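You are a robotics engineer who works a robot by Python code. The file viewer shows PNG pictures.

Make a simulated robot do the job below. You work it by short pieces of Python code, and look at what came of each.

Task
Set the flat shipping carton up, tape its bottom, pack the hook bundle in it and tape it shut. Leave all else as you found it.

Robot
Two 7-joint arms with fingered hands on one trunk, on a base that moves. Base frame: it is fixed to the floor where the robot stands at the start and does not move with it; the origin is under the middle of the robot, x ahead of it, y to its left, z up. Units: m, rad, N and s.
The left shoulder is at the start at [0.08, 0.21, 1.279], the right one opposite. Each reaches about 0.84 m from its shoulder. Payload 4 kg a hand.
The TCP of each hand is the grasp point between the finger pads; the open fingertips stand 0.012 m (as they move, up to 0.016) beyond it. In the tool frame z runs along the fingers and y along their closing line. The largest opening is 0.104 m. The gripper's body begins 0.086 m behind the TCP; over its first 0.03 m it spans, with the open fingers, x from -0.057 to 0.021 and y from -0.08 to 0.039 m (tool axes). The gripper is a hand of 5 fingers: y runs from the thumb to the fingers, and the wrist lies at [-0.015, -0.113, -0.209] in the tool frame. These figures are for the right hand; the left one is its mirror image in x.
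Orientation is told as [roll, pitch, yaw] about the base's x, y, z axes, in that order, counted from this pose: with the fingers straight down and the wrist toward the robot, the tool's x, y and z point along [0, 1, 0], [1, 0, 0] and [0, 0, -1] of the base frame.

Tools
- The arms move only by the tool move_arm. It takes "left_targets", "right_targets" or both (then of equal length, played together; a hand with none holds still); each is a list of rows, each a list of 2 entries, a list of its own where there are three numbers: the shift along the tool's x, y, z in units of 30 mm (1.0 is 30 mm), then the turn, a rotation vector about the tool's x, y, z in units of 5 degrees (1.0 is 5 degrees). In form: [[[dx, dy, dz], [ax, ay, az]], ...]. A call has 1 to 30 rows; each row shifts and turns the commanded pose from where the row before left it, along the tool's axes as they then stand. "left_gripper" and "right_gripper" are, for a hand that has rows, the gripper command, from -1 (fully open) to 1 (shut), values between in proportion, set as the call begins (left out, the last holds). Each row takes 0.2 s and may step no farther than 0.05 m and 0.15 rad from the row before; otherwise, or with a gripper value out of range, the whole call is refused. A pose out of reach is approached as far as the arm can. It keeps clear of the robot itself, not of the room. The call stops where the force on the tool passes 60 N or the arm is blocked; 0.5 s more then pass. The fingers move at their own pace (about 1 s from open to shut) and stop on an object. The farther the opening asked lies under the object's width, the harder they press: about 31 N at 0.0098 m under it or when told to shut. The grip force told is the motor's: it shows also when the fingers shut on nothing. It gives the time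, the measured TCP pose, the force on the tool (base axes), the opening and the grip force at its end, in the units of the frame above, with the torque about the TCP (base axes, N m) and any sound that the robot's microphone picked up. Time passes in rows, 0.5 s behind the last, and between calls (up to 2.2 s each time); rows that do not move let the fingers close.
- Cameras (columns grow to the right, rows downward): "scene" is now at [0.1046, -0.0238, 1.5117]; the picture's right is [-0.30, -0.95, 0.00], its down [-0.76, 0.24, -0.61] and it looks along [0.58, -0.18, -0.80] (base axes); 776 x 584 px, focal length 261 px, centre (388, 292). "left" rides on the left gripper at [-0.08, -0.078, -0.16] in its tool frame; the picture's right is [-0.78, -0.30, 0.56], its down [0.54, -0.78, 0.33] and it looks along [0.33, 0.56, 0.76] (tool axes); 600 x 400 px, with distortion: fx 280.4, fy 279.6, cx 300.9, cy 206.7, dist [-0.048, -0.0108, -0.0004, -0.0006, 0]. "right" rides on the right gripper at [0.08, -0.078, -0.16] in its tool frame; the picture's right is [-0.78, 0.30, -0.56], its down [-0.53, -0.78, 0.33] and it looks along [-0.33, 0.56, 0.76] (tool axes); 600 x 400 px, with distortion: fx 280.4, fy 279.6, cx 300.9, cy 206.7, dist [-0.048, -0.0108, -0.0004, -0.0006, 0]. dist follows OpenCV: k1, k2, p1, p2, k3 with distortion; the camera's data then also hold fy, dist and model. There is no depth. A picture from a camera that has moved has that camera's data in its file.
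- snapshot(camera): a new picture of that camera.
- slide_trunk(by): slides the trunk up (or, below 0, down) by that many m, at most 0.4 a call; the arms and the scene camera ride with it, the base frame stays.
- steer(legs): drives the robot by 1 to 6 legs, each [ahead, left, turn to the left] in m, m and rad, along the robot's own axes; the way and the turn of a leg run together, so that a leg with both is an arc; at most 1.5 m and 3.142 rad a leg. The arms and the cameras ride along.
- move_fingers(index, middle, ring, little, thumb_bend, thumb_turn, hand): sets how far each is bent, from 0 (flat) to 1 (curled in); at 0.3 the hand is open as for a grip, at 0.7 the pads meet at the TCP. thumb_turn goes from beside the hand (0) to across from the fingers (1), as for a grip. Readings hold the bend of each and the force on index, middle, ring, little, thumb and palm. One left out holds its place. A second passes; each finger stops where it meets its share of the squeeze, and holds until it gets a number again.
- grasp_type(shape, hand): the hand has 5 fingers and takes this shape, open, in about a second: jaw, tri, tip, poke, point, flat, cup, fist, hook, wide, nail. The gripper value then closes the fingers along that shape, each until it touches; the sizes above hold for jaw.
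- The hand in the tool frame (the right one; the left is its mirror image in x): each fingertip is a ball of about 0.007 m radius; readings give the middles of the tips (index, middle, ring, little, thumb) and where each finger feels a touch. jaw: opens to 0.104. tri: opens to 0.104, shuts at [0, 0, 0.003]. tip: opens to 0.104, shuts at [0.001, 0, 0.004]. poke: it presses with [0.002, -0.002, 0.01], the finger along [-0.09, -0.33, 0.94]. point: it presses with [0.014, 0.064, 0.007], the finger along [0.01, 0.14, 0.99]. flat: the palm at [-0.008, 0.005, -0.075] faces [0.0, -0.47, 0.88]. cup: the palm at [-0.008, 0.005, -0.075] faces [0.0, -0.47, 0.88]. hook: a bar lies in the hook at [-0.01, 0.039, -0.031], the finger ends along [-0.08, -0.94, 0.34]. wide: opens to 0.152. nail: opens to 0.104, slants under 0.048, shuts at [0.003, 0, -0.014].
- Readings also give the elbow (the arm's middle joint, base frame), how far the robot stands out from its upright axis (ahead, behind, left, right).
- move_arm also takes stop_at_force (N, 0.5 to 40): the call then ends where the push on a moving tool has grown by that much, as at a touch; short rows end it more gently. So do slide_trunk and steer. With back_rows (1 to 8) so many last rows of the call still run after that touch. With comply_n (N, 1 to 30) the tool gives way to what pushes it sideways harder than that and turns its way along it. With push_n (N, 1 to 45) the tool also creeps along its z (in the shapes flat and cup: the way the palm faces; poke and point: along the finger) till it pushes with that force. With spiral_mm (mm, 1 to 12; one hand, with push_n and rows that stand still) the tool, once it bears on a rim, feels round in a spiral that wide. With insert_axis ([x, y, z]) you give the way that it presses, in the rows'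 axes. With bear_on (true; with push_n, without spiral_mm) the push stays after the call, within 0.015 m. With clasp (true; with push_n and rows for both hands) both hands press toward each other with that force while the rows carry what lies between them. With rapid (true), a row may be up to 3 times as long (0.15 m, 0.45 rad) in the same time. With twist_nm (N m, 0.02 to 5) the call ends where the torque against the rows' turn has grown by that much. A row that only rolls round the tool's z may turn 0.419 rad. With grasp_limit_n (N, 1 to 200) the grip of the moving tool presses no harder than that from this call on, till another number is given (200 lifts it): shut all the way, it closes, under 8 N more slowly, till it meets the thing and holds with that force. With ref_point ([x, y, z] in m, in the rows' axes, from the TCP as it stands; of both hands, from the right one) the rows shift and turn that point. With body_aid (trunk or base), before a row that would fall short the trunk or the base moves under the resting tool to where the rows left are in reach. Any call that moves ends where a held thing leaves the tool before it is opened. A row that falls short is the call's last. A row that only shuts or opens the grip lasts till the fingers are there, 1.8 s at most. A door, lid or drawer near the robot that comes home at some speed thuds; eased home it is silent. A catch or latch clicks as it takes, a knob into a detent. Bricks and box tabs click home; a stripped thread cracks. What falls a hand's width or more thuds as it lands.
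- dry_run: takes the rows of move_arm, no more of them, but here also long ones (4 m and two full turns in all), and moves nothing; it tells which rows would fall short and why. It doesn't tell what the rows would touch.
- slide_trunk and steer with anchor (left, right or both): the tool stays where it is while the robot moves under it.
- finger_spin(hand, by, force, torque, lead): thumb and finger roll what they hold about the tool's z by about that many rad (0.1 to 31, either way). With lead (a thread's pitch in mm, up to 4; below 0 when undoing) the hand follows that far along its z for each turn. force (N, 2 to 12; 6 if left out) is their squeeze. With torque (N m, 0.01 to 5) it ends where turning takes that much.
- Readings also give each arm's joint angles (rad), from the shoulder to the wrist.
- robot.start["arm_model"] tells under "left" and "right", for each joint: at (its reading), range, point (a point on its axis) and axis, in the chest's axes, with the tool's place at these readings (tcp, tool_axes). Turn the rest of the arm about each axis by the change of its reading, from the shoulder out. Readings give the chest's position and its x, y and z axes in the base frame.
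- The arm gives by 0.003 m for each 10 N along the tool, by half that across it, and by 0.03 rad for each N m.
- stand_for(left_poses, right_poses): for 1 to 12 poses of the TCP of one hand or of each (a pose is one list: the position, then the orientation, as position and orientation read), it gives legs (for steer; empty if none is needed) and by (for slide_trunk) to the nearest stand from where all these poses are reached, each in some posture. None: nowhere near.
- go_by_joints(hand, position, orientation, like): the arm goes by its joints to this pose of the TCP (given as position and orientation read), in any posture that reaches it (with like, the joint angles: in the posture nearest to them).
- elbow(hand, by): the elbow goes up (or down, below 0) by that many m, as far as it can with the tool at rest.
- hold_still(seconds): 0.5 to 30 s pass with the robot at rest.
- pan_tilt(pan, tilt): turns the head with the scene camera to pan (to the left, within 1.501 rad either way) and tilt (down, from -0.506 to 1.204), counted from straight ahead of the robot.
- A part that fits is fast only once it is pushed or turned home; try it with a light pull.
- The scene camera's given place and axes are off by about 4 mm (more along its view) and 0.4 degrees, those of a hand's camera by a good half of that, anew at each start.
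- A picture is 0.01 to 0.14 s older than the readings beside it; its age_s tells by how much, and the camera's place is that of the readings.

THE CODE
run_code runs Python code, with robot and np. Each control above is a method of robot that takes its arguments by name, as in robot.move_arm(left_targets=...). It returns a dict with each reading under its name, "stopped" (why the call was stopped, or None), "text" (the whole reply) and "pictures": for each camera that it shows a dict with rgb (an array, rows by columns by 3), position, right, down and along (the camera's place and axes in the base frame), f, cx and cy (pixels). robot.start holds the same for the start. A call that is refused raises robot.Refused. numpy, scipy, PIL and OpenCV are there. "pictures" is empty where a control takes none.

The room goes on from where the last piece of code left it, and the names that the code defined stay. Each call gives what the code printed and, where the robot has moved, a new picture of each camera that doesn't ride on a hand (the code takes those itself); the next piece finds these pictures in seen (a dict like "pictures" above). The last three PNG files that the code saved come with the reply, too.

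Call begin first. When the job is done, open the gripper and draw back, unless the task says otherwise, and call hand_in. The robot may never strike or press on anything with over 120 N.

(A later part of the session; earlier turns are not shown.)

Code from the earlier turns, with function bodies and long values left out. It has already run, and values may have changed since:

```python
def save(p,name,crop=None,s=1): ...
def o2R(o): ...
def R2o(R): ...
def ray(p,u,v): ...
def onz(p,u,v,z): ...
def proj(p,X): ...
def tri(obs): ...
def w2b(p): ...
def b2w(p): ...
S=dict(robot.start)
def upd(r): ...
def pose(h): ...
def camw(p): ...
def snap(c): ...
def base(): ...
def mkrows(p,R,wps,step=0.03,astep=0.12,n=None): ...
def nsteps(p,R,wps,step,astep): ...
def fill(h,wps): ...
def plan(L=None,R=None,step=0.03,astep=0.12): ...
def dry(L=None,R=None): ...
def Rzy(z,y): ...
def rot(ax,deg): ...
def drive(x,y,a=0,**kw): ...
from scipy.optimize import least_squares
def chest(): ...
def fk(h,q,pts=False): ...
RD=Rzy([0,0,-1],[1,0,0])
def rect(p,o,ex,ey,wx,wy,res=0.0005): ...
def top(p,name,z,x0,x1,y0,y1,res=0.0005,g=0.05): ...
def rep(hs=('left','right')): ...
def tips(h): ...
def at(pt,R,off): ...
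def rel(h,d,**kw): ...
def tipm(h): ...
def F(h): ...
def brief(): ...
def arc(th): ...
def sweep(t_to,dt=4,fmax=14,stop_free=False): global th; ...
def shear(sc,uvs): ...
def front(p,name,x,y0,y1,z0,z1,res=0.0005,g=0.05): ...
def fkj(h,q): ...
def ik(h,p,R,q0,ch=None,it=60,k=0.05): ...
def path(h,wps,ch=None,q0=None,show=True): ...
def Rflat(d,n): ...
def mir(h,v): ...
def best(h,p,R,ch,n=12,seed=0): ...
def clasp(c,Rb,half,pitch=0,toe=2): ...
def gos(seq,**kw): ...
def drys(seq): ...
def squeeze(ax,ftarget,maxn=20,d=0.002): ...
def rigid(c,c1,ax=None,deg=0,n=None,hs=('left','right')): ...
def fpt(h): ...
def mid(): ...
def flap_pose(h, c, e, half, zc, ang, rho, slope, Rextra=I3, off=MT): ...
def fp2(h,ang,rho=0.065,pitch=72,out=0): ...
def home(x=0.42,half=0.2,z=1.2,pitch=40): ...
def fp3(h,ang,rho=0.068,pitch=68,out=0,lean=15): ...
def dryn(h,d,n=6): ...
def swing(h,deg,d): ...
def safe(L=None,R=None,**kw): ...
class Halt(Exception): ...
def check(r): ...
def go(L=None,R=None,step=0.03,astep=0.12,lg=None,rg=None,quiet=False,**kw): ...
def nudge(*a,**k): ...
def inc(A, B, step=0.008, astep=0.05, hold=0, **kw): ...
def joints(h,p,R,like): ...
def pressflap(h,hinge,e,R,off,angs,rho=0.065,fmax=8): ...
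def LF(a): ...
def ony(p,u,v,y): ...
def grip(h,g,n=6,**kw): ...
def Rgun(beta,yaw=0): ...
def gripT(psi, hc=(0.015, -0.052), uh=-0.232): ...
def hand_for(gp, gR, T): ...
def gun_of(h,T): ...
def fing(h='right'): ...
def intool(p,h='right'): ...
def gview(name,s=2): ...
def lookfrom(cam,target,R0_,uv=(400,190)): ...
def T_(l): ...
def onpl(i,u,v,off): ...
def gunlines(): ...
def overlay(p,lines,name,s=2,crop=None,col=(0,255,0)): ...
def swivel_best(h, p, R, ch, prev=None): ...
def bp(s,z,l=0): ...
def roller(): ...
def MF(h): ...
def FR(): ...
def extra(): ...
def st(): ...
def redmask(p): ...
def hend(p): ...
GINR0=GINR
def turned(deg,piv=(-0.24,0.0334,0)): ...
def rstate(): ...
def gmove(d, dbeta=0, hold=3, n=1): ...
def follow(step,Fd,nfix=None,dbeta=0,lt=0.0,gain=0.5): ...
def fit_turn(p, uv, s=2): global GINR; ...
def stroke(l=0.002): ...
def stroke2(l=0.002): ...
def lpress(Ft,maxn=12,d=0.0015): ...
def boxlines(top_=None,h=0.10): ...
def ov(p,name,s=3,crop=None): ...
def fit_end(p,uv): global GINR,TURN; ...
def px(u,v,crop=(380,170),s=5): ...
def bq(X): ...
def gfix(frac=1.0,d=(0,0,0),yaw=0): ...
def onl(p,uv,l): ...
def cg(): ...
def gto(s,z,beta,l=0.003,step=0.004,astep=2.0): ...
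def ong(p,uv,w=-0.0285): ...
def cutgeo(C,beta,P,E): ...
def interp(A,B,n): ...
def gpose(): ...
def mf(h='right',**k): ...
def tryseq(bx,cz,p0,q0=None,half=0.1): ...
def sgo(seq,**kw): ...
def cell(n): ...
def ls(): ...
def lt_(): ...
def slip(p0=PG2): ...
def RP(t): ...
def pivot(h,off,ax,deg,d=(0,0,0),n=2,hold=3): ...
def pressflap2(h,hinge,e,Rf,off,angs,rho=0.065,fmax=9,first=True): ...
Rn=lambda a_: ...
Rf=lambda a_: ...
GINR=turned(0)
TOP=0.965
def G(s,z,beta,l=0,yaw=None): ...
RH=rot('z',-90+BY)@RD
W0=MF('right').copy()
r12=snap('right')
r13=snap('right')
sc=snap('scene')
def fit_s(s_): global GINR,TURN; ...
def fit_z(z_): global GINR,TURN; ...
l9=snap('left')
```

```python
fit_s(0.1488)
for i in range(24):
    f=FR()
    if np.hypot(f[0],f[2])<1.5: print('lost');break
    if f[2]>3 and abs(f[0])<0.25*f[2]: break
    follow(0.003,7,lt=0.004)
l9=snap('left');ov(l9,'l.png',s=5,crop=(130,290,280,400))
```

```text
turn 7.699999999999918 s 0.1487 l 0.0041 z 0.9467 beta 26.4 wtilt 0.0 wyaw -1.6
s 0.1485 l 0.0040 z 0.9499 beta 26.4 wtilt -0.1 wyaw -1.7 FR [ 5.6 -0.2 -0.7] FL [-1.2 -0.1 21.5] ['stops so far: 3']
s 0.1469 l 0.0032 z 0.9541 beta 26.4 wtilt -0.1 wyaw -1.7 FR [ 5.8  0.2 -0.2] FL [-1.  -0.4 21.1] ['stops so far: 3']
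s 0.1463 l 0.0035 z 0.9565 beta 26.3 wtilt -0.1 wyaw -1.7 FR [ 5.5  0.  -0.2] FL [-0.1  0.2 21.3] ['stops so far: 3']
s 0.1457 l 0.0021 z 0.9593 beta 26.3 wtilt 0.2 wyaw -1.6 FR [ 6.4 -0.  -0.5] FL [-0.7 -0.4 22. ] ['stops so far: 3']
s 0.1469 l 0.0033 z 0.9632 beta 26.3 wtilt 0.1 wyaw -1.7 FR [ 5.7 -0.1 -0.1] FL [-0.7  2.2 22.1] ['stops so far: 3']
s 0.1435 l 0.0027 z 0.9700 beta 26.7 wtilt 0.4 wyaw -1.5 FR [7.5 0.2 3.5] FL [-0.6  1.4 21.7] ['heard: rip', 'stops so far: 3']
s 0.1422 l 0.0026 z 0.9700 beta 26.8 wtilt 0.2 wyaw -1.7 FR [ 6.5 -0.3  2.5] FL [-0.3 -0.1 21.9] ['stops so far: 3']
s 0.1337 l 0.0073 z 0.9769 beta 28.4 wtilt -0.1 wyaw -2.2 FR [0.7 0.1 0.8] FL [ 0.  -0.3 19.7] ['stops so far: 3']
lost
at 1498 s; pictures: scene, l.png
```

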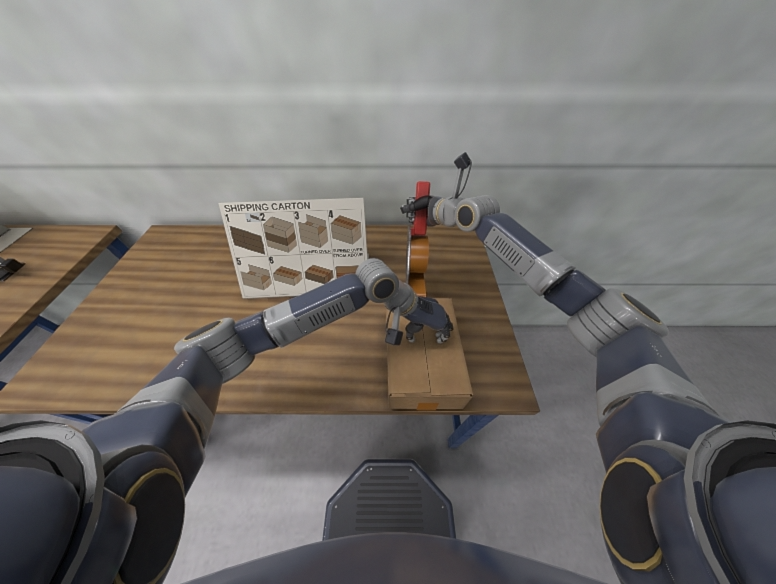

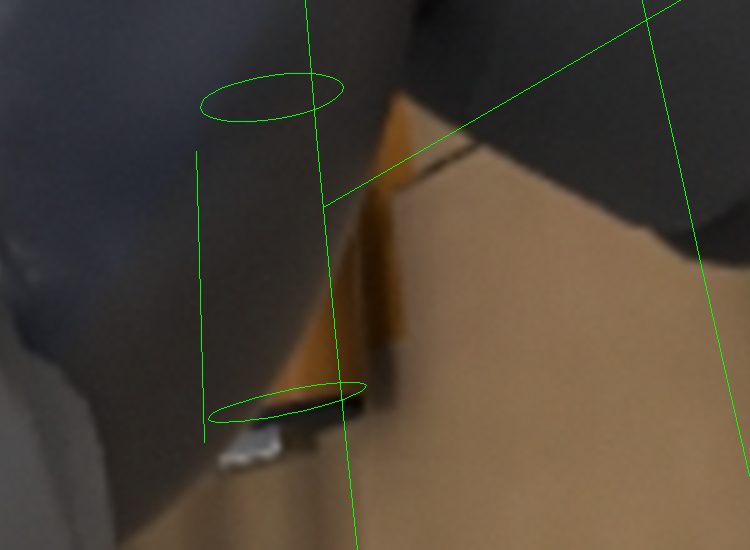

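```python
for i in range(6):
    gmove([0,-0.0005,-0.002]);st()
    if FR()[2]>7:break
gfix(0.7)
for i in range(9):
    follow(0.005,10,(0,0,1),dbeta=-1.5,lt=0.004)
print(hend(snap('right')))
l9=snap('left');ov(l9,'l.png',s=2)
```

```text
s 0.1331 l 0.0056 z 0.9746 beta 28.2 wtilt 0.1 wyaw -2.1 FR [0.5 0.5 0.5] FL [ 0.4 -0.6 21.9] ['stops so far: 3']
s 0.1342 l 0.0043 z 0.9743 beta 28.6 wtilt 0.3 wyaw -2.0 FR [0.9 0.3 2.7] FL [-0.3  0.2 20.9] ['stops so far: 3']
s 0.1321 l 0.0033 z 0.9732 beta 29.1 wtilt 0.4 wyaw -2.1 FR [0.4 0.4 3.8] FL [ 0.1  0.2 21.3] ['stops so far: 3']
s 0.1318 l 0.0025 z 0.9711 beta 29.2 wtilt 0.5 wyaw -2.2 FR [0.8 0.4 4.1] FL [-0.2  0.6 21.2] ['stops so far: 3']
s 0.1322 l 0.0023 z 0.9716 beta 29.5 wtilt 0.6 wyaw -2.2 FR [0.8 0.6 5.6] FL [ 0.5 -0.2 20.9] ['stops so far: 3']
s 0.1304 l 0.0005 z 0.9704 beta 29.7 wtilt 0.7 wyaw -2.1 FR [1.3 0.1 6. ] FL [-0.3  0.3 20.9] ['stops so far: 3']
s 0.1312 l 0.0021 z 0.9696 beta 29.6 wtilt 0.2 wyaw -1.0 FR [-0.3  0.5  5.1] FL [ 0.1 -0.8 20.8] ['stops so far: 3']
s 0.1261 l -0.0006 z 0.9700 beta 28.4 wtilt 0.3 wyaw -0.5 FR [0.8 0.6 6.5] FL [ 0.1 -0.3 21.5] ['stops so far: 3']
s 0.1198 l 0.0014 z 0.9682 beta 27.0 wtilt 0.3 wyaw -0.8 FR [1.  0.2 8.4] FL [ 0.6  0.  20.7] ['heard: rip', 'stops so far: 3']
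s 0.1148 l 0.0012 z 0.9685 beta 25.6 wtilt 0.4 wyaw -0.7 FR [1.4 0.1 8.3] FL [ 0.3 -0.4 20.5] ['stops so far: 3']
s 0.1091 l 0.0016 z 0.9677 beta 24.1 wtilt 0.5 wyaw -0.9 FR [1.  0.1 8.7] FL [ 0.8  0.3 20.5] ['stops so far: 3']
s 0.1039 l 0.0020 z 0.9664 beta 22.7 wtilt 0.3 wyaw -0.8 FR [0.7 0.7 9.8] FL [ 0.9  0.6 20.8] ['heard: rip', 'stops so far: 3']
s 0.0976 l 0.0016 z 0.9660 beta 21.3 wtilt 0.4 wyaw -0.7 FR [0.8 0.3 9.5] FL [-0.  -0.1 20.7] ['stops so far: 3']
s 0.0938 l 0.0028 z 0.9631 beta 19.6 wtilt 0.3 wyaw -0.5 FR [ 1.6  0.5 10.7] FL [ 0.3 -0.4 21. ] ['stops so far: 3']
s 0.0888 l 0.0020 z 0.9654 beta 18.2 wtilt 0.4 wyaw -0.7 FR [0.9 0.1 9.9] FL [ 0.1  0.4 20.4] ['heard: rip', 'stops so far: 3']
s 0.0818 l 0.0024 z 0.9637 beta 16.7 wtilt 0.2 wyaw -0.4 FR [ 1.1 -0.1  9.8] FL [ 0.7  0.5 19.8] ['stops so far: 3']
[np.float64(-310.5), np.float64(-7.2), np.float64(94.5)]
at 1515 s; pictures: scene, l.png
```

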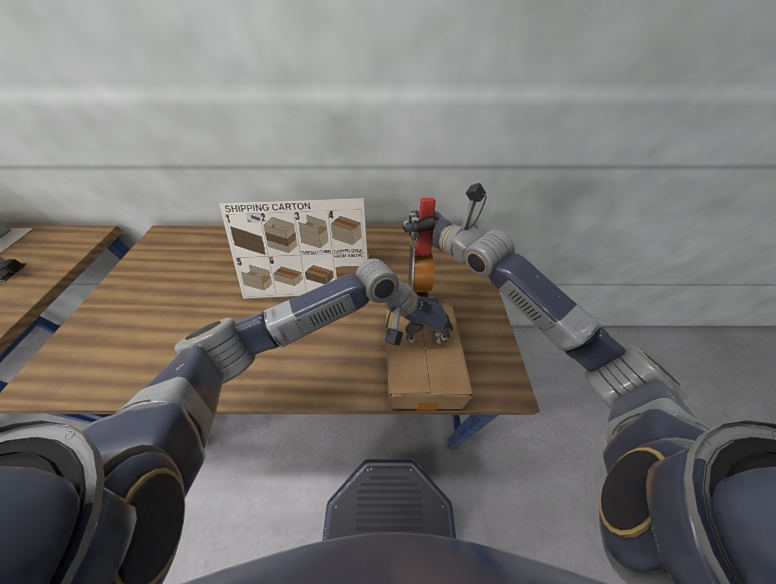

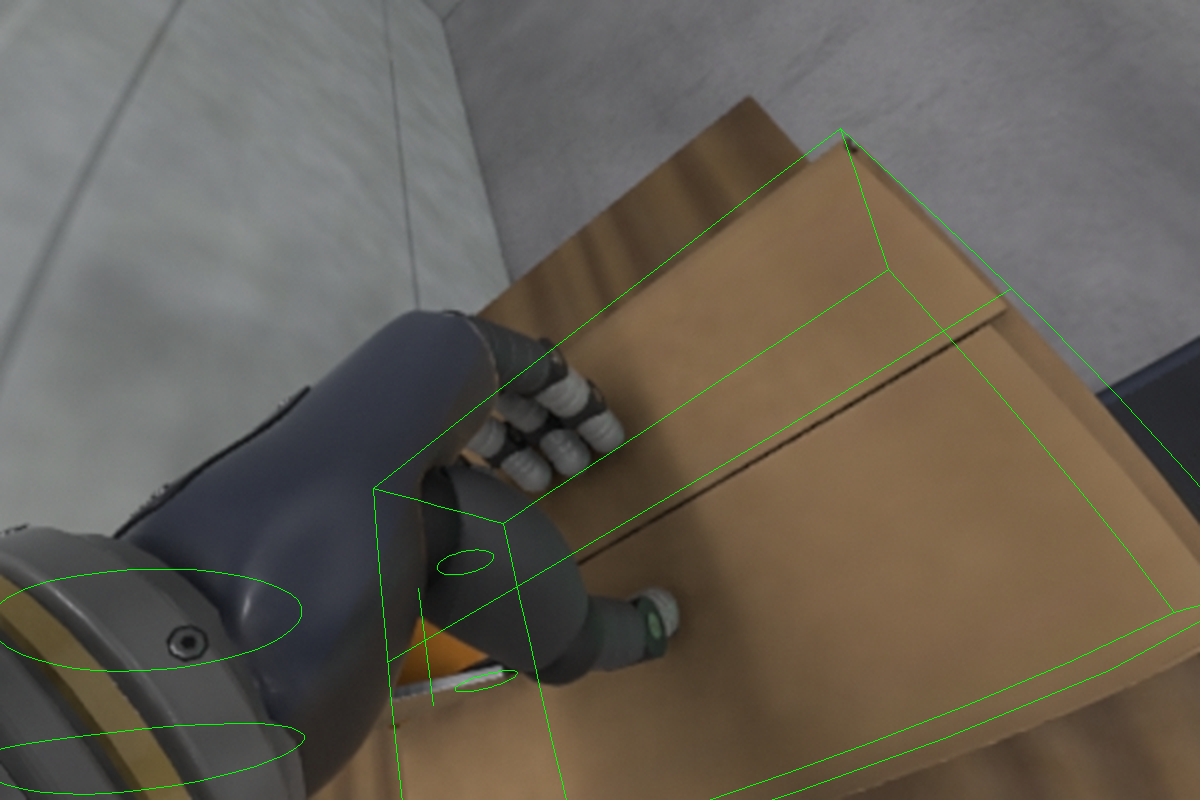

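```python
for i in range(2):
    follow(0.0,12,(0,0,1),lt=0.004)
nudge(dl=[-0.002,0,0.012],n=4,hold=3);st()
nudge(dl=[-0.04,0,0.025],n=4,hold=3);st()
safe(L=(bp(-0.03,1.01,0.17),rot('x',-20)@rot('z',-80)@RD),step=0.02);upd(robot.hold_still(seconds=0.6));st()
safe(L=(bp(0.10,1.04,0.16),rot('x',-15)@rot('z',-85)@RD),step=0.02,quiet=True)
l9=snap('left');ov(l9,'l.png',s=2);ov(l9,'a.png',s=6,crop=(300,80,480,260))
sc=snap('scene');save(sc,'b.png',(360,200,490,440),5)
```

```text
s 0.0811 l 0.0019 z 0.9640 beta 16.9 wtilt 0.3 wyaw -0.4 FR [ 1.4  0.1 10.3] FL [ 0.7  0.1 21.1] ['stops so far: 3']
s 0.0815 l 0.0021 z 0.9636 beta 16.8 wtilt 0.4 wyaw -0.4 FR [ 1.3 -0.2 10.7] FL [ 0.1  0.5 21. ] ['stops so far: 3']
s 0.0816 l 0.0030 z 0.9628 beta 16.8 wtilt 0.7 wyaw -0.8 FR [ 1.3  0.3 10.3] FL [-0.1 -0.1 -0.2] ['stops so far: 3']
s 0.0816 l 0.0026 z 0.9629 beta 16.8 wtilt 0.8 wyaw -0.8 FR [ 1.4  0.2 10.8] FL [-0.4 -0.2 -0.2] ['stops so far: 3']
left p [ 0.5989 -0.5591  1.0088] y [ 0.17 -0.93  0.34] z [-0.   -0.34 -0.94] F [0.6 1.  0.3] T [-0.01 -0.    0.  ] w 0.0521 g 0.1 ff [0.0, 0.0, 0.1, 0.0, 0.0, 0.0] q [ 1.22  0.7  -1.53  1.78  1.56 -1.22 -1.  ] elb [ 0.34 -0.24  1.09]
  | right_touch: [[0.0049, -0.0101, -0.0524], [-0.0091, -0.0108, -0.0495], [-0.0255, -0.0183, -0.054], [-0.0376, -0.0131, -0.0518], [-0.003, -0.0203, -0.0564]]
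  | stops so far: 3
s 0.0821 l 0.0032 z 0.9623 beta 16.7 wtilt 0.8 wyaw -0.8 FR [ 0.9 -0.2  9.2] FL [-0.1  0.1 -0.3] ['stops so far: 3']
at 1525 s; pictures: scene, l.png, a.png, b.png
```

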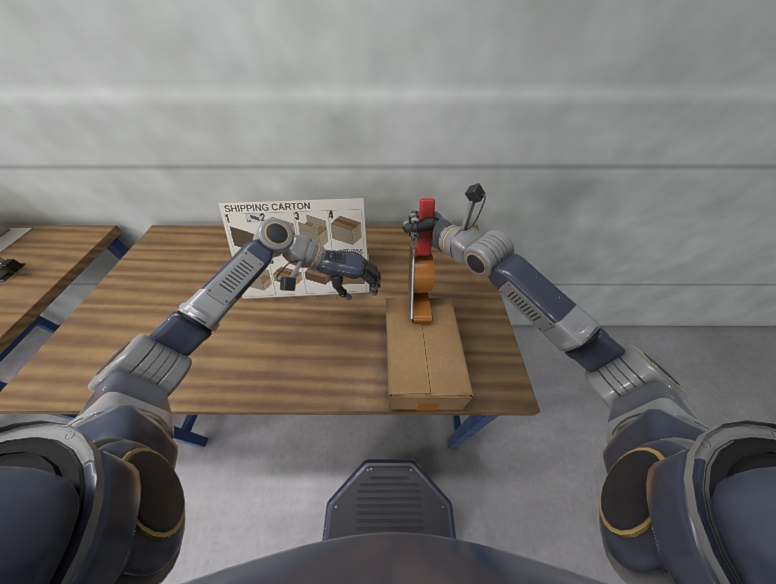

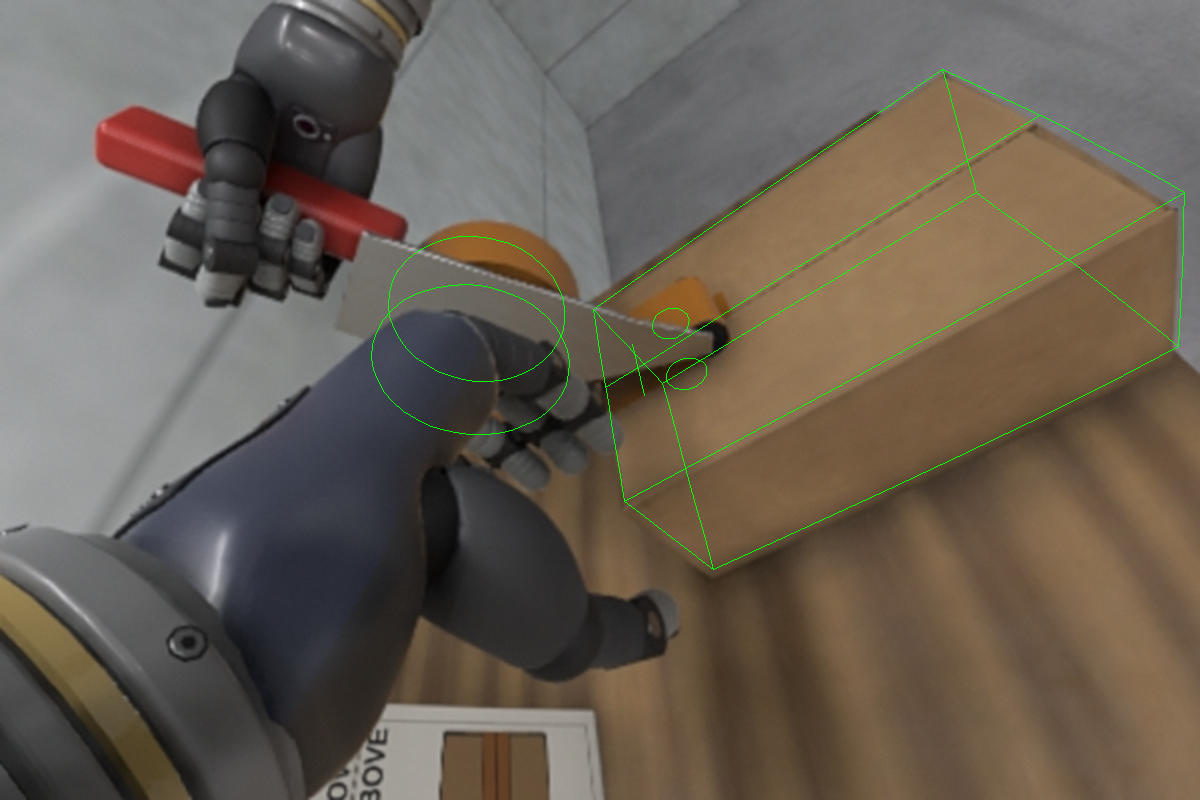

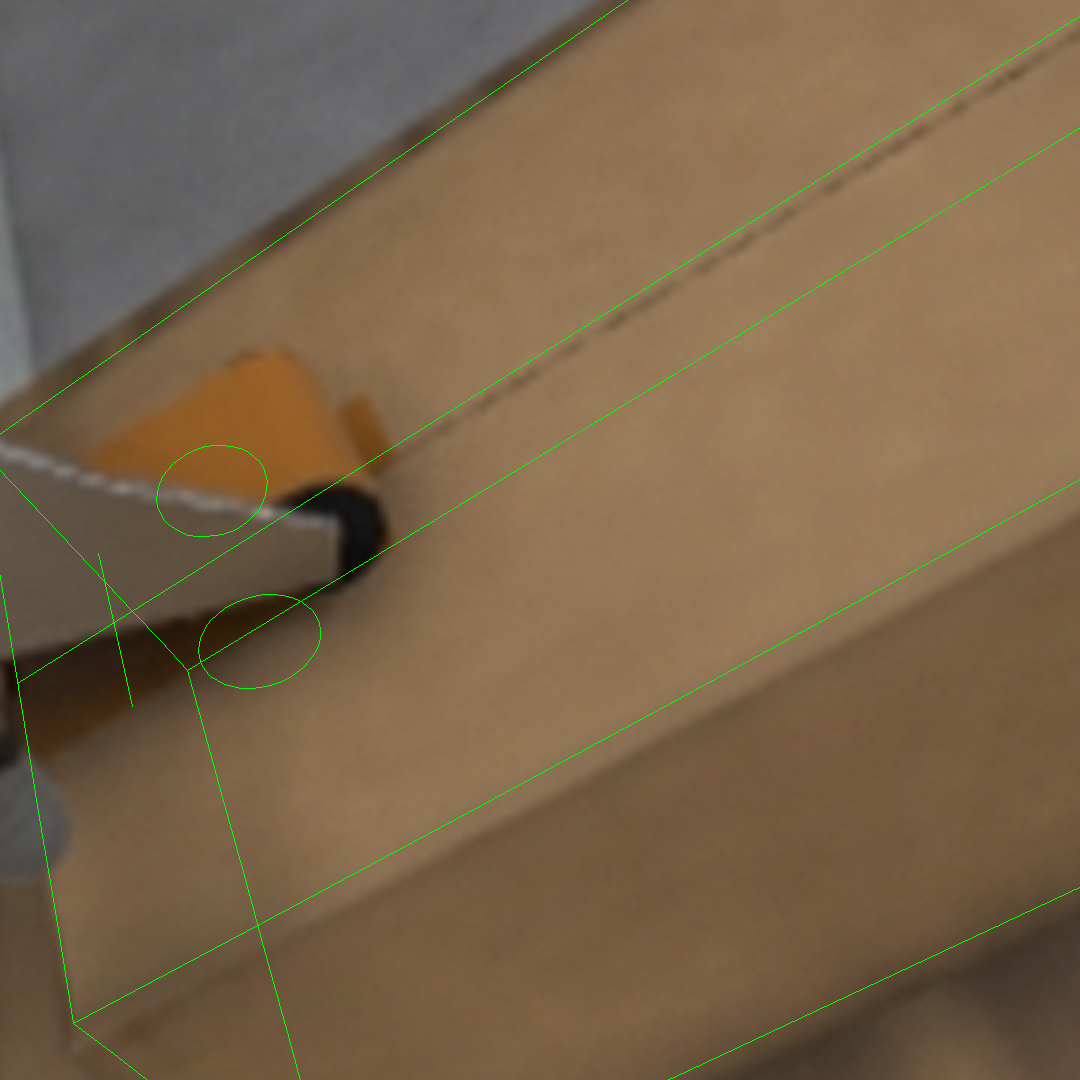

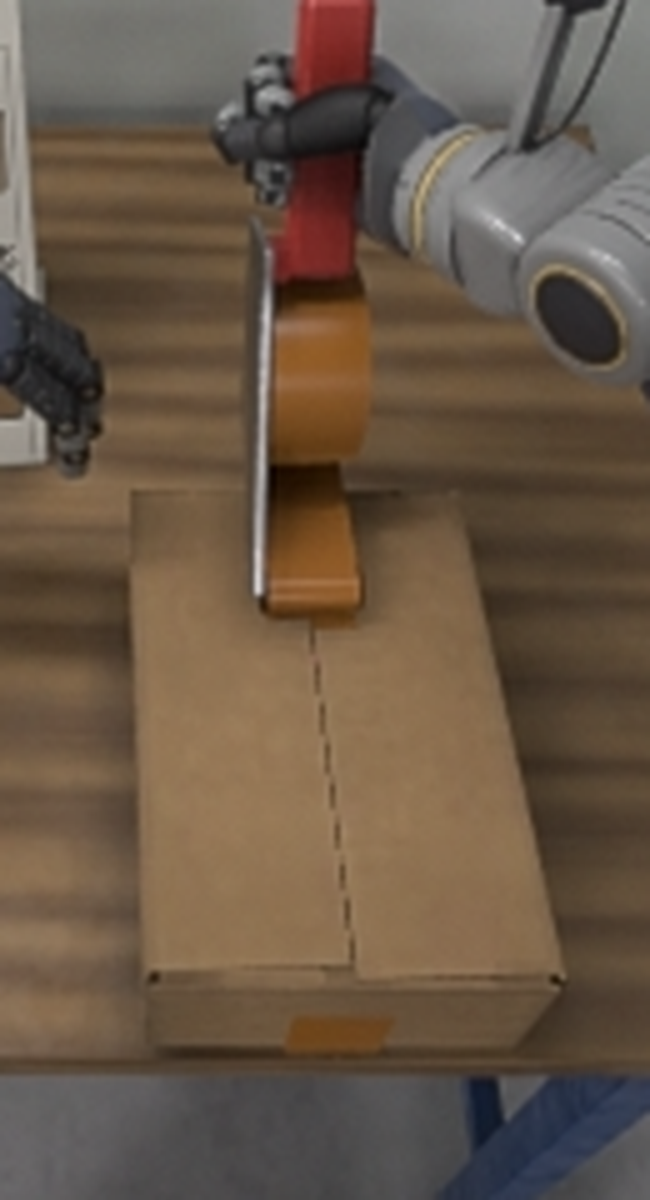

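```python
SLIDE=0.0
def turned(deg,piv=(-0.24,0.0334,0),slide=None):
    p,R=GINR0;piv=np.array(piv);Rn=R@rot('z',deg);sl=SLIDE if slide is None else slide
    return (p+R@piv-Rn@piv+Rn[:,0]*sl,Rn)
def fit2(p,uv,apply=True):
    global GINR,TURN,SLIDE
    def res(x):
        gp,gR=gun_of('right',turned(x[0],slide=x[1]/100));return proj(p,gp+gR@[0,0,-0.025])[0]-np.array(uv)
    sol=least_squares(res,[0,0])
    if apply: TURN=sol.x[0];SLIDE=sol.x[1]/100;GINR=turned(TURN)
    print('turn,slide(cm)',sol.x,roller())
fit2(l9,(300+327/6-.5,80+537/6-.5))
gp_,gR_=gun_of('right',GINR)
hb=[np.array([[-0.289,0.0334+a,-0.0125],[-0.169,0.0334+a,-0.0125]]) for a in(-0.016,0.016)]
overlay(l9,[gp_+l@gR_.T for l in gunlines()+hb],'l.png',3,(20,0,420,260))
```

```text
turn,slide(cm) [ 1.414  -0.1644] s 0.0603 l 0.0028 z 0.9772 beta 23.1 wtilt 0.6 wyaw -0.7
at 1525 s; pictures: l.png
```

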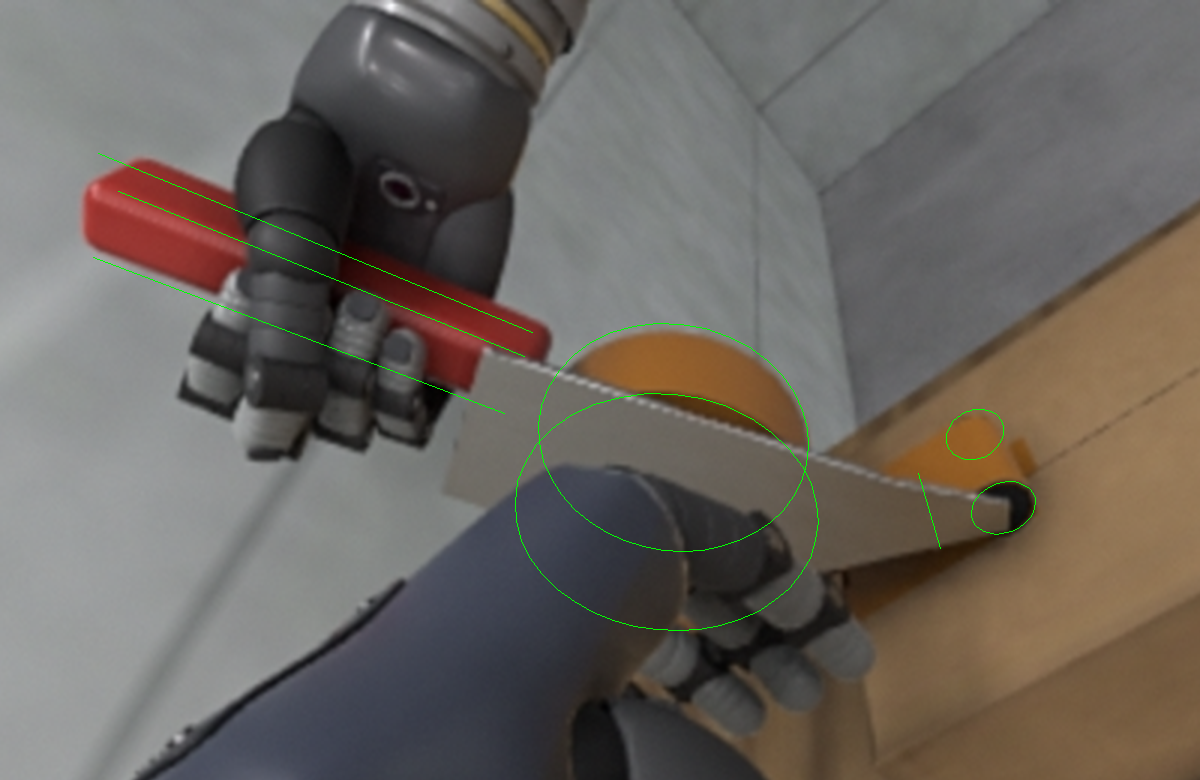

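```python
gfix(0.8)
for i in range(8):
    follow(0.006,10.5,(0,0,1),dbeta=-2,lt=0.004)
rep('right')
def stroke3(l=0.004):
    W=[]
    for s,b in((0.0,5),(-0.04,-5),(-0.075,-15),(-0.11,-30),(-0.137,-42)): W.append(G(s,TOP+0.012,b,l)['right'])
    W.append(G(-0.149,TOP,-55,l)['right'])
    for z,b in((TOP-0.025,-58),(TOP-0.05,-56),(TOP-0.06,-39)): W.append(G(-0.149,z,b,l)['right'])
    return W
for ch in([0.0,-0.68,1.32,0],[-0.1,-0.70,1.26,0],[-0.1,-0.68,1.30,0]):
    print('---',ch)
    o=path('right',stroke3(),ch=ch,show=False)
    for i in(0,2,4,6,7,8): print(i,o[i][0].round(2),'%.3f %.2f'%o[i][1:])
sc=snap('scene');save(sc,'b.png',(360,200,490,440),5)
```

```text
s 0.0608 l 0.0031 z 0.9775 beta 22.9 wtilt 0.4 wyaw -0.1 FR [0.9 0.1 8.8] FL [ 0.2  0.4 -0.2] ['stops so far: 3']
s 0.0545 l 0.0043 z 0.9762 beta 20.9 wtilt 0.1 wyaw -0.2 FR [ 0.6  0.2 10.2] FL [-0.1 -0.1  0.1] ['stops so far: 3']
s 0.0491 l 0.0040 z 0.9769 beta 19.1 wtilt -0.1 wyaw -0.0 FR [ 1.  -0.3  9.7] FL [0.1 0.1 0. ] ['heard: rip', 'stops so far: 3']
s 0.0430 l 0.0041 z 0.9755 beta 16.9 wtilt 0.1 wyaw -0.2 FR [ 1.4  0.  12.3] FL [-0.2 -0.1  0.1] ['stops so far: 3']
s 0.0376 l 0.0049 z 0.9764 beta 14.6 wtilt 0.0 wyaw -0.1 FR [ 1.2  0.2 11.8] FL [ 0.2 -0.2  0.1] ['stops so far: 3']
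s 0.0303 l 0.0034 z 0.9746 beta 12.5 wtilt 0.2 wyaw -0.2 FR [ 1.3  0.3 12.2] FL [ 0.4 -0.2 -0.1] ['stops so far: 3']
s 0.0258 l 0.0038 z 0.9758 beta 10.4 wtilt 0.2 wyaw 0.1 FR [ 0.9  0.5 11.6] FL [ 0.1 -0.  -0.1] ['heard: rip', 'stops so far: 3']
s 0.0207 l 0.0028 z 0.9763 beta 8.2 wtilt 0.5 wyaw -0.3 FR [ 1.3  0.  11.9] FL [-0.1  0.1  0.2] ['stops so far: 3']
s 0.0143 l 0.0042 z 0.9756 beta 6.4 wtilt 0.2 wyaw -0.0 FR [ 1.1 -0.1 12.4] FL [ 0.4  0.1 -0.2] ['stops so far: 3']
right p [ 0.7367 -0.6601  1.2074] y [ 0.95 -0.31 -0.04] z [ 0.31  0.95 -0.04] F [ 1.4 -0.6  7.4] T [-0.71  0.69  0.1 ] w 0.0242 g 61.1 ff [7.4, 35.7, 9.7, 10.3, 3.0, 55.9] q [ 1.06  0.61 -1.48  1.98  0.49 -0.44  1.74] elb [ 0.36 -1.01  1.08]
  | left_mean force: [0.37, 0.03, -0.24]
  | right_mean force: [0.83, -0.45, 8.39]
  | right_touch: [[0.0058, -0.0087, -0.052], [-0.009, -0.0102, -0.0497], [-0.0252, -0.0169, -0.0541], [-0.0379, -0.0134, -0.0523], [-0.0029, -0.0198, -0.0562]]
  | stops so far: 3
--- [0.0, -0.68, 1.32, 0]
0 [ 0.41  1.06 -1.2   1.13  1.01 -0.11  1.52] 0.000 1.10
2 [ 0.76  0.54 -1.28  1.71  0.78 -0.01  1.14] 0.000 0.85
4 [ 1.2   0.79 -2.28  1.86  0.91  0.92  0.67] 0.000 0.29
6 [ 1.2   0.68 -2.47  1.55  0.6   1.37  0.62] 0.000 0.09
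7 [ 1.2   0.65 -2.47  1.48  0.59  1.39  0.67] 0.000 0.10
8 [ 1.18  0.74 -2.37  1.67  0.87  1.06  0.73] 0.000 0.19
--- [-0.1, -0.7, 1.26, 0]
0 [ 0.07  1.55 -1.94  0.46  0.85  0.28  2.59] 0.000 0.41
2 [ 0.39  0.86 -0.98  1.37  0.87 -0.03  1.23] 0.000 1.19
4 [ 0.88  0.51 -1.51  1.72  0.4   0.48  1.2 ] 0.000 0.85
6 [ 1.15  0.36 -1.81  1.51  0.08  1.    1.17] 0.000 0.72
7 [ 1.15  0.33 -1.79  1.46  0.05  1.03  1.21] 0.000 0.72
8 [ 0.99  0.33 -1.55  1.59  0.07  0.6   1.42] 0.000 0.88
--- [-0.1, -0.68, 1.3, 0]
0 [ 0.1   1.46 -1.86  0.43  0.78  0.34  2.54] 0.000 0.39
2 [ 0.52  0.9  -1.21  1.33  0.88  0.14  1.32] 0.000 1.23
4 [ 1.02  0.49 -1.63  1.64  0.29  0.62  1.3 ] 0.000 0.85
6 [ 1.2   0.37 -1.86  1.39  0.09  1.15  1.18] 0.000 0.67
7 [ 1.19  0.32 -1.82  1.32  0.04  1.17  1.23] 0.000 0.68
8 [ 1.11  0.33 -1.65  1.48  0.04  0.74  1.46] 0.000 0.76
at 1536 s; pictures: scene, b.png
```

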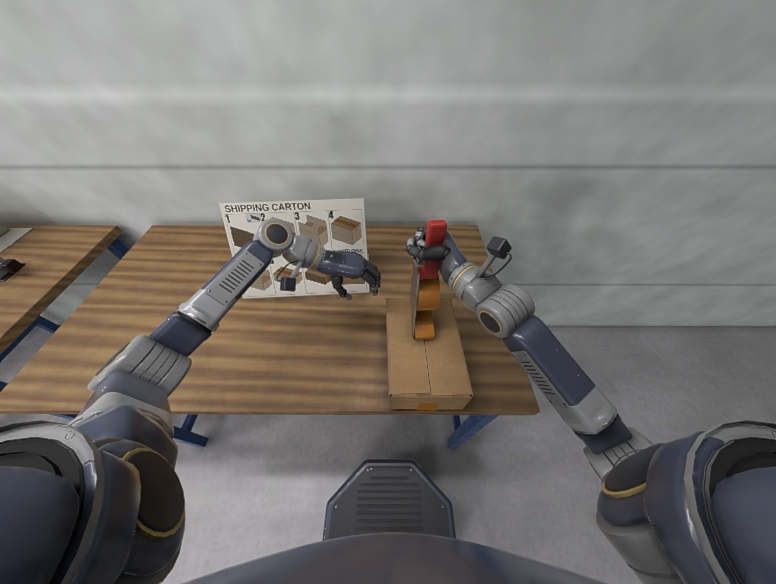

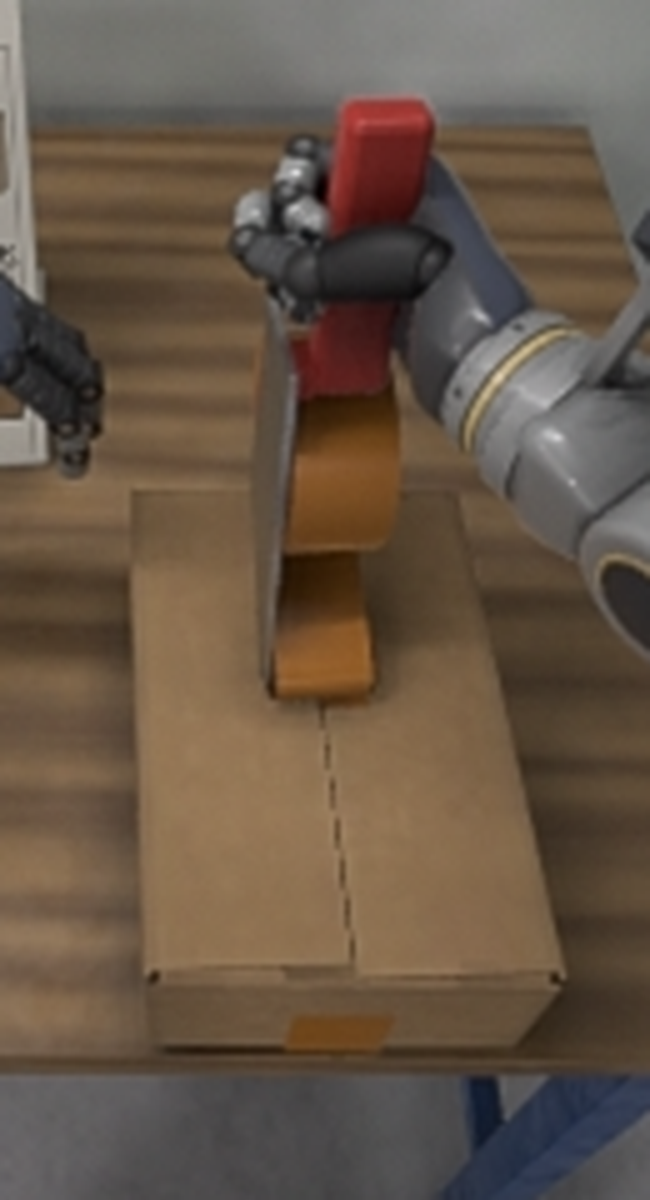

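```python
upd(robot.move_fingers(hand='right',thumb_bend=1.0));print(S['right_finger forces'])
p,R=pose('left');go(L=[(p+[0.0,0.05,0.06],R)],quiet=True)
follow(0.0,9,(0,0,1),lt=0.004)
for k in range(3):
    upd(robot.steer(legs=[[-0.07,-0.012,0]],anchor='right'));print(base(),S['stopped']);upd(robot.hold_still(seconds=0.6));st()
    follow(0.0,9.5,(0,0,1),lt=0.004)
    if abs(FR()[1])>4 or FR()[2]>22 or FR()[2]<3:break
rep()
l9=snap('left');ov(l9,'l.png',s=2)
```

```text
[9.2, 18.3, 10.6, 10.2, 10.8, 47.1]
s 0.0151 l 0.0050 z 0.9746 beta 6.2 wtilt -0.1 wyaw -0.0 FR [ 1.4  0.6 11.5] FL [-0.1 -0.  -0.1] ['stops so far: 3']
[ 0.1399 -0.6539  0.002 ] None
s 0.0117 l 0.0036 z 0.9770 beta 7.1 wtilt 0.2 wyaw 0.0 FR [0.4 0.4 3.2] FL [-0.   0.1  0. ] ['stops so far: 3']
s 0.0130 l 0.0025 z 0.9767 beta 6.9 wtilt 0.3 wyaw 0.0 FR [0.8 0.2 3.9] FL [-0.2 -0.1 -0.2] ['stops so far: 3']
[ 0.0714 -0.6641  0.001 ] None
s 0.0103 l 0.0010 z 0.9757 beta 7.5 wtilt 0.5 wyaw -0.2 FR [0.1 0.4 1.9] FL [ 0.3 -0.4 -0.1] ['stops so far: 3']
s 0.0121 l 0.0008 z 0.9751 beta 7.5 wtilt 0.6 wyaw -0.1 FR [0.6 0.4 3.9] FL [-0.4 -0.  -0.1] ['stops so far: 3']
[ 0.0017 -0.6789  0.001 ] None
s 0.0110 l -0.0019 z 0.9750 beta 7.8 wtilt 0.7 wyaw -0.2 FR [-0.3  0.   1.4] FL [ 0.4 -0.1 -0.4] ['stops so far: 3']
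s 0.0102 l 0.0001 z 0.9754 beta 7.9 wtilt 0.8 wyaw -0.2 FR [0.2 0.2 3.2] FL [-0.3  0.2  0.1] ['stops so far: 3']
left p [ 0.5201 -0.5534  1.0992] y [ 0.09 -0.96  0.26] z [ 0.   -0.26 -0.97] F [-0.1  1.3  0.1] T [0.03 0.01 0.  ] w 0.0521 g 0.0 ff [0.0, 0.0, 0.0, 0.1, 0.0, 0.0] q [ 0.77  1.13 -1.15  1.33  1.82 -1.39 -1.06] elb [ 0.26 -0.26  1.19]
right p [ 0.739  -0.6618  1.204 ] y [ 0.95 -0.31 -0.06] z [ 0.31  0.95 -0.06] F [0.3 0.2 0.3] T [0.02 0.15 0.02] w 0.026 g 53.9 ff [9.5, 19.2, 10.6, 10.1, 11.3, 46.8] q [ 0.42  1.18 -1.37  1.07  0.92 -0.06  1.8 ] elb [ 0.33 -1.02  1.21]
  | left_mean force: [-0.21, 0.24, 0.12]
  | right_mean force: [-0.04, 0.05, -0.81]
  | right_touch: [[0.0041, -0.0105, -0.0504], [-0.0082, -0.0116, -0.0468], [-0.0249, -0.0176, -0.0537], [-0.0378, -0.014, -0.0499], [-0.0022, -0.0188, -0.0546]]
  | stops so far: 3
at 1551 s; pictures: scene, l.png
```

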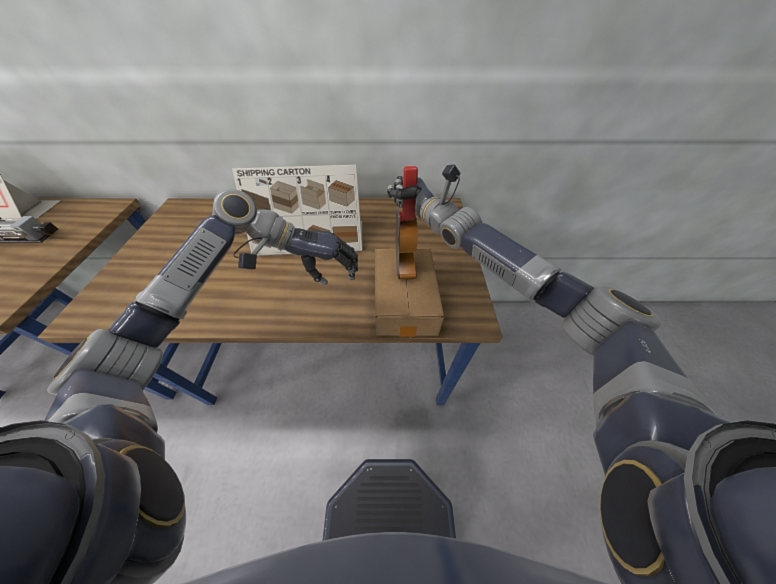

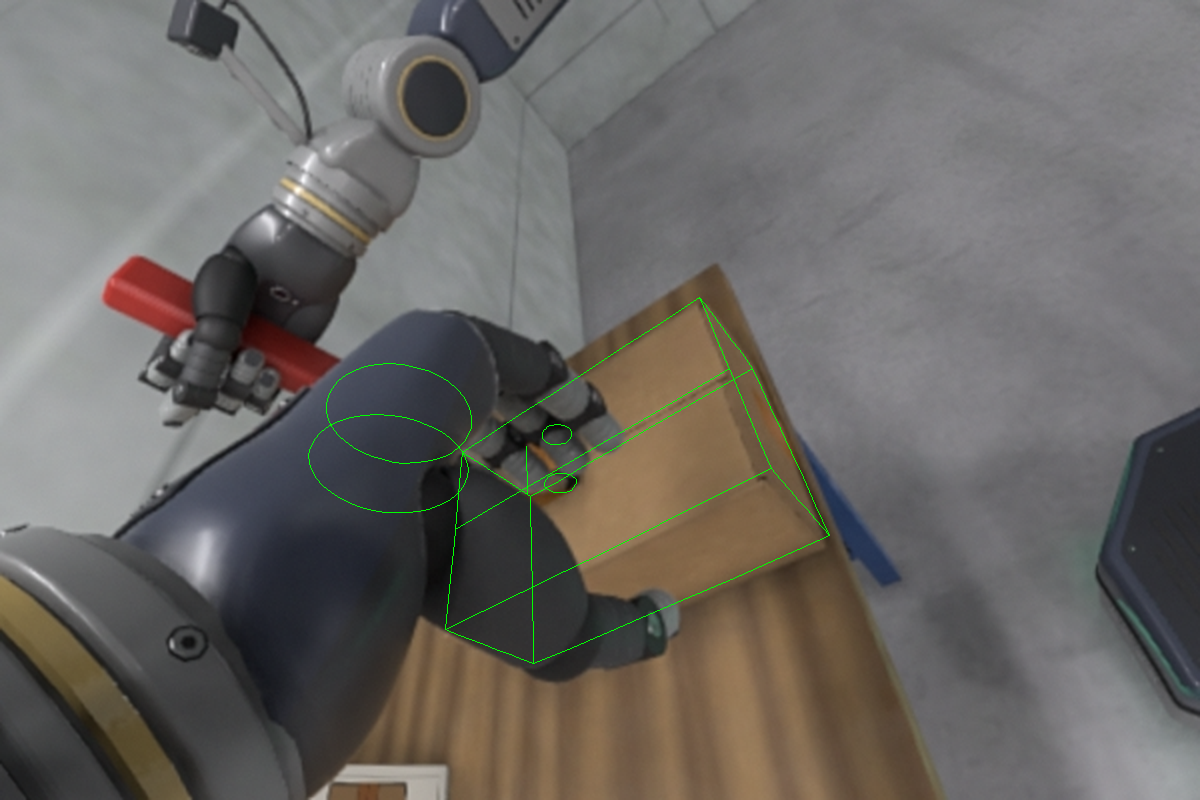

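```python
gfix(1.0,d=(0,0.003,0))
for i in range(8):
    if FR()[2]>9: break
    gmove([0,0.0003,-0.0015]);st()
for i in range(11): follow(0.007,10,nfix=(0,0,1),dbeta=-2.0,lt=0.004)
rep('right')
sc=snap('scene');save(sc,'b.png',(340,160,490,350),6)
```

```text
s 0.0098 l 0.0012 z 0.9758 beta 8.0 wtilt 0.1 wyaw 0.0 FR [ 0.4 -0.3  3.7] FL [-0.3 -0.3 -0.2] ['stops so far: 3']
s 0.0095 l 0.0015 z 0.9753 beta 8.1 wtilt 0.2 wyaw -0.0 FR [1.  0.3 5.7] FL [ 0.1  0.3 -0.1] ['heard: rip', 'stops so far: 3']
s 0.0068 l 0.0016 z 0.9738 beta 8.3 wtilt 0.3 wyaw 0.1 FR [1.1 0.2 7.5] FL [0.3 0.1 0. ] ['stops so far: 3']
s 0.0076 l 0.0021 z 0.9739 beta 8.5 wtilt 0.5 wyaw 0.0 FR [1.1 0.4 9.1] FL [ 0.  -0.1 -0.2] ['stops so far: 3']
s -0.0011 l 0.0009 z 0.9727 beta 6.6 wtilt 0.7 wyaw 0.3 FR [ 0.7 -0.3  9.9] FL [-0.1  0.1 -0.1] ['stops so far: 3']
s -0.0101 l 0.0023 z 0.9734 beta 5.0 wtilt 0.6 wyaw 0.2 FR [ 0.5  0.2 10.5] FL [-0.3 -0.3  0.1] ['heard: rip', 'stops so far: 3']
s -0.0156 l 0.0025 z 0.9727 beta 2.4 wtilt 0.7 wyaw -0.2 FR [ 0.3 -0.2 10.2] FL [-0.1  0.1 -0.1] ['stops so far: 3']
s -0.0194 l 0.0001 z 0.9734 beta 0.3 wtilt 0.9 wyaw 0.2 FR [0.7 0.3 9.3] FL [-0.   0.   0.1] ['stops so far: 3']
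s -0.0275 l 0.0034 z 0.9747 beta -1.9 wtilt 0.7 wyaw 0.2 FR [ 1.2 -0.3 12.5] FL [-0.1  0.2  0.1] ['stops so far: 3']
s -0.0340 l 0.0022 z 0.9743 beta -3.6 wtilt 0.8 wyaw 0.0 FR [ 0.9 -0.  12.1] FL [-0.  -0.3  0.3] ['heard: rip', 'stops so far: 3']
s -0.0411 l 0.0023 z 0.9748 beta -5.9 wtilt 0.7 wyaw 0.1 FR [ 0.2  0.1 12.7] FL [-0.2  0.2 -0.2] ['stops so far: 3']
s -0.0462 l 0.0034 z 0.9742 beta -8.2 wtilt 0.9 wyaw -0.1 FR [ 1.1 -0.5 13. ] FL [ 0.3 -0.2 -0.3] ['stops so far: 3']
s -0.0537 l 0.0031 z 0.9754 beta -10.2 wtilt 0.6 wyaw -0.1 FR [ 0.7 -0.6 10.8] FL [ 0.  -0.2 -0.1] ['stops so far: 3']
s -0.0622 l 0.0036 z 0.9763 beta -12.3 wtilt 0.7 wyaw -0.1 FR [ 0.5 -0.6 10.4] FL [-0.2  0.3  0.1] ['heard: rip', 'stops so far: 3']
s -0.0669 l 0.0051 z 0.9755 beta -14.8 wtilt 0.6 wyaw -0.1 FR [ 0.9 -0.7 11.9] FL [0.3 0.2 0.3] ['stops so far: 3']
right p [ 0.5654 -0.6634  1.224 ] y [ 0.9  -0.31  0.31] z [0.3  0.95 0.08] F [ 0.2 -1.3  8.1] T [-0.6  -0.07  0.04] w 0.026 g 52.0 ff [9.8, 19.2, 10.3, 9.6, 9.5, 45.8] q [ 0.77  0.56 -1.3   1.7   0.5   0.    1.42] elb [ 0.18 -1.    1.07]
  | left_mean force: [0.38, 0.08, 0.29]
  | right_mean force: [0.53, -0.96, 7.92]
  | right_touch: [[0.0042, -0.0104, -0.051], [-0.0077, -0.0095, -0.0477], [-0.0254, -0.0183, -0.0538], [-0.0377, -0.012, -0.0508], [-0.0022, -0.0188, -0.0557]]
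  | stops so far: 3
at 1567 s; pictures: scene, b.png
```

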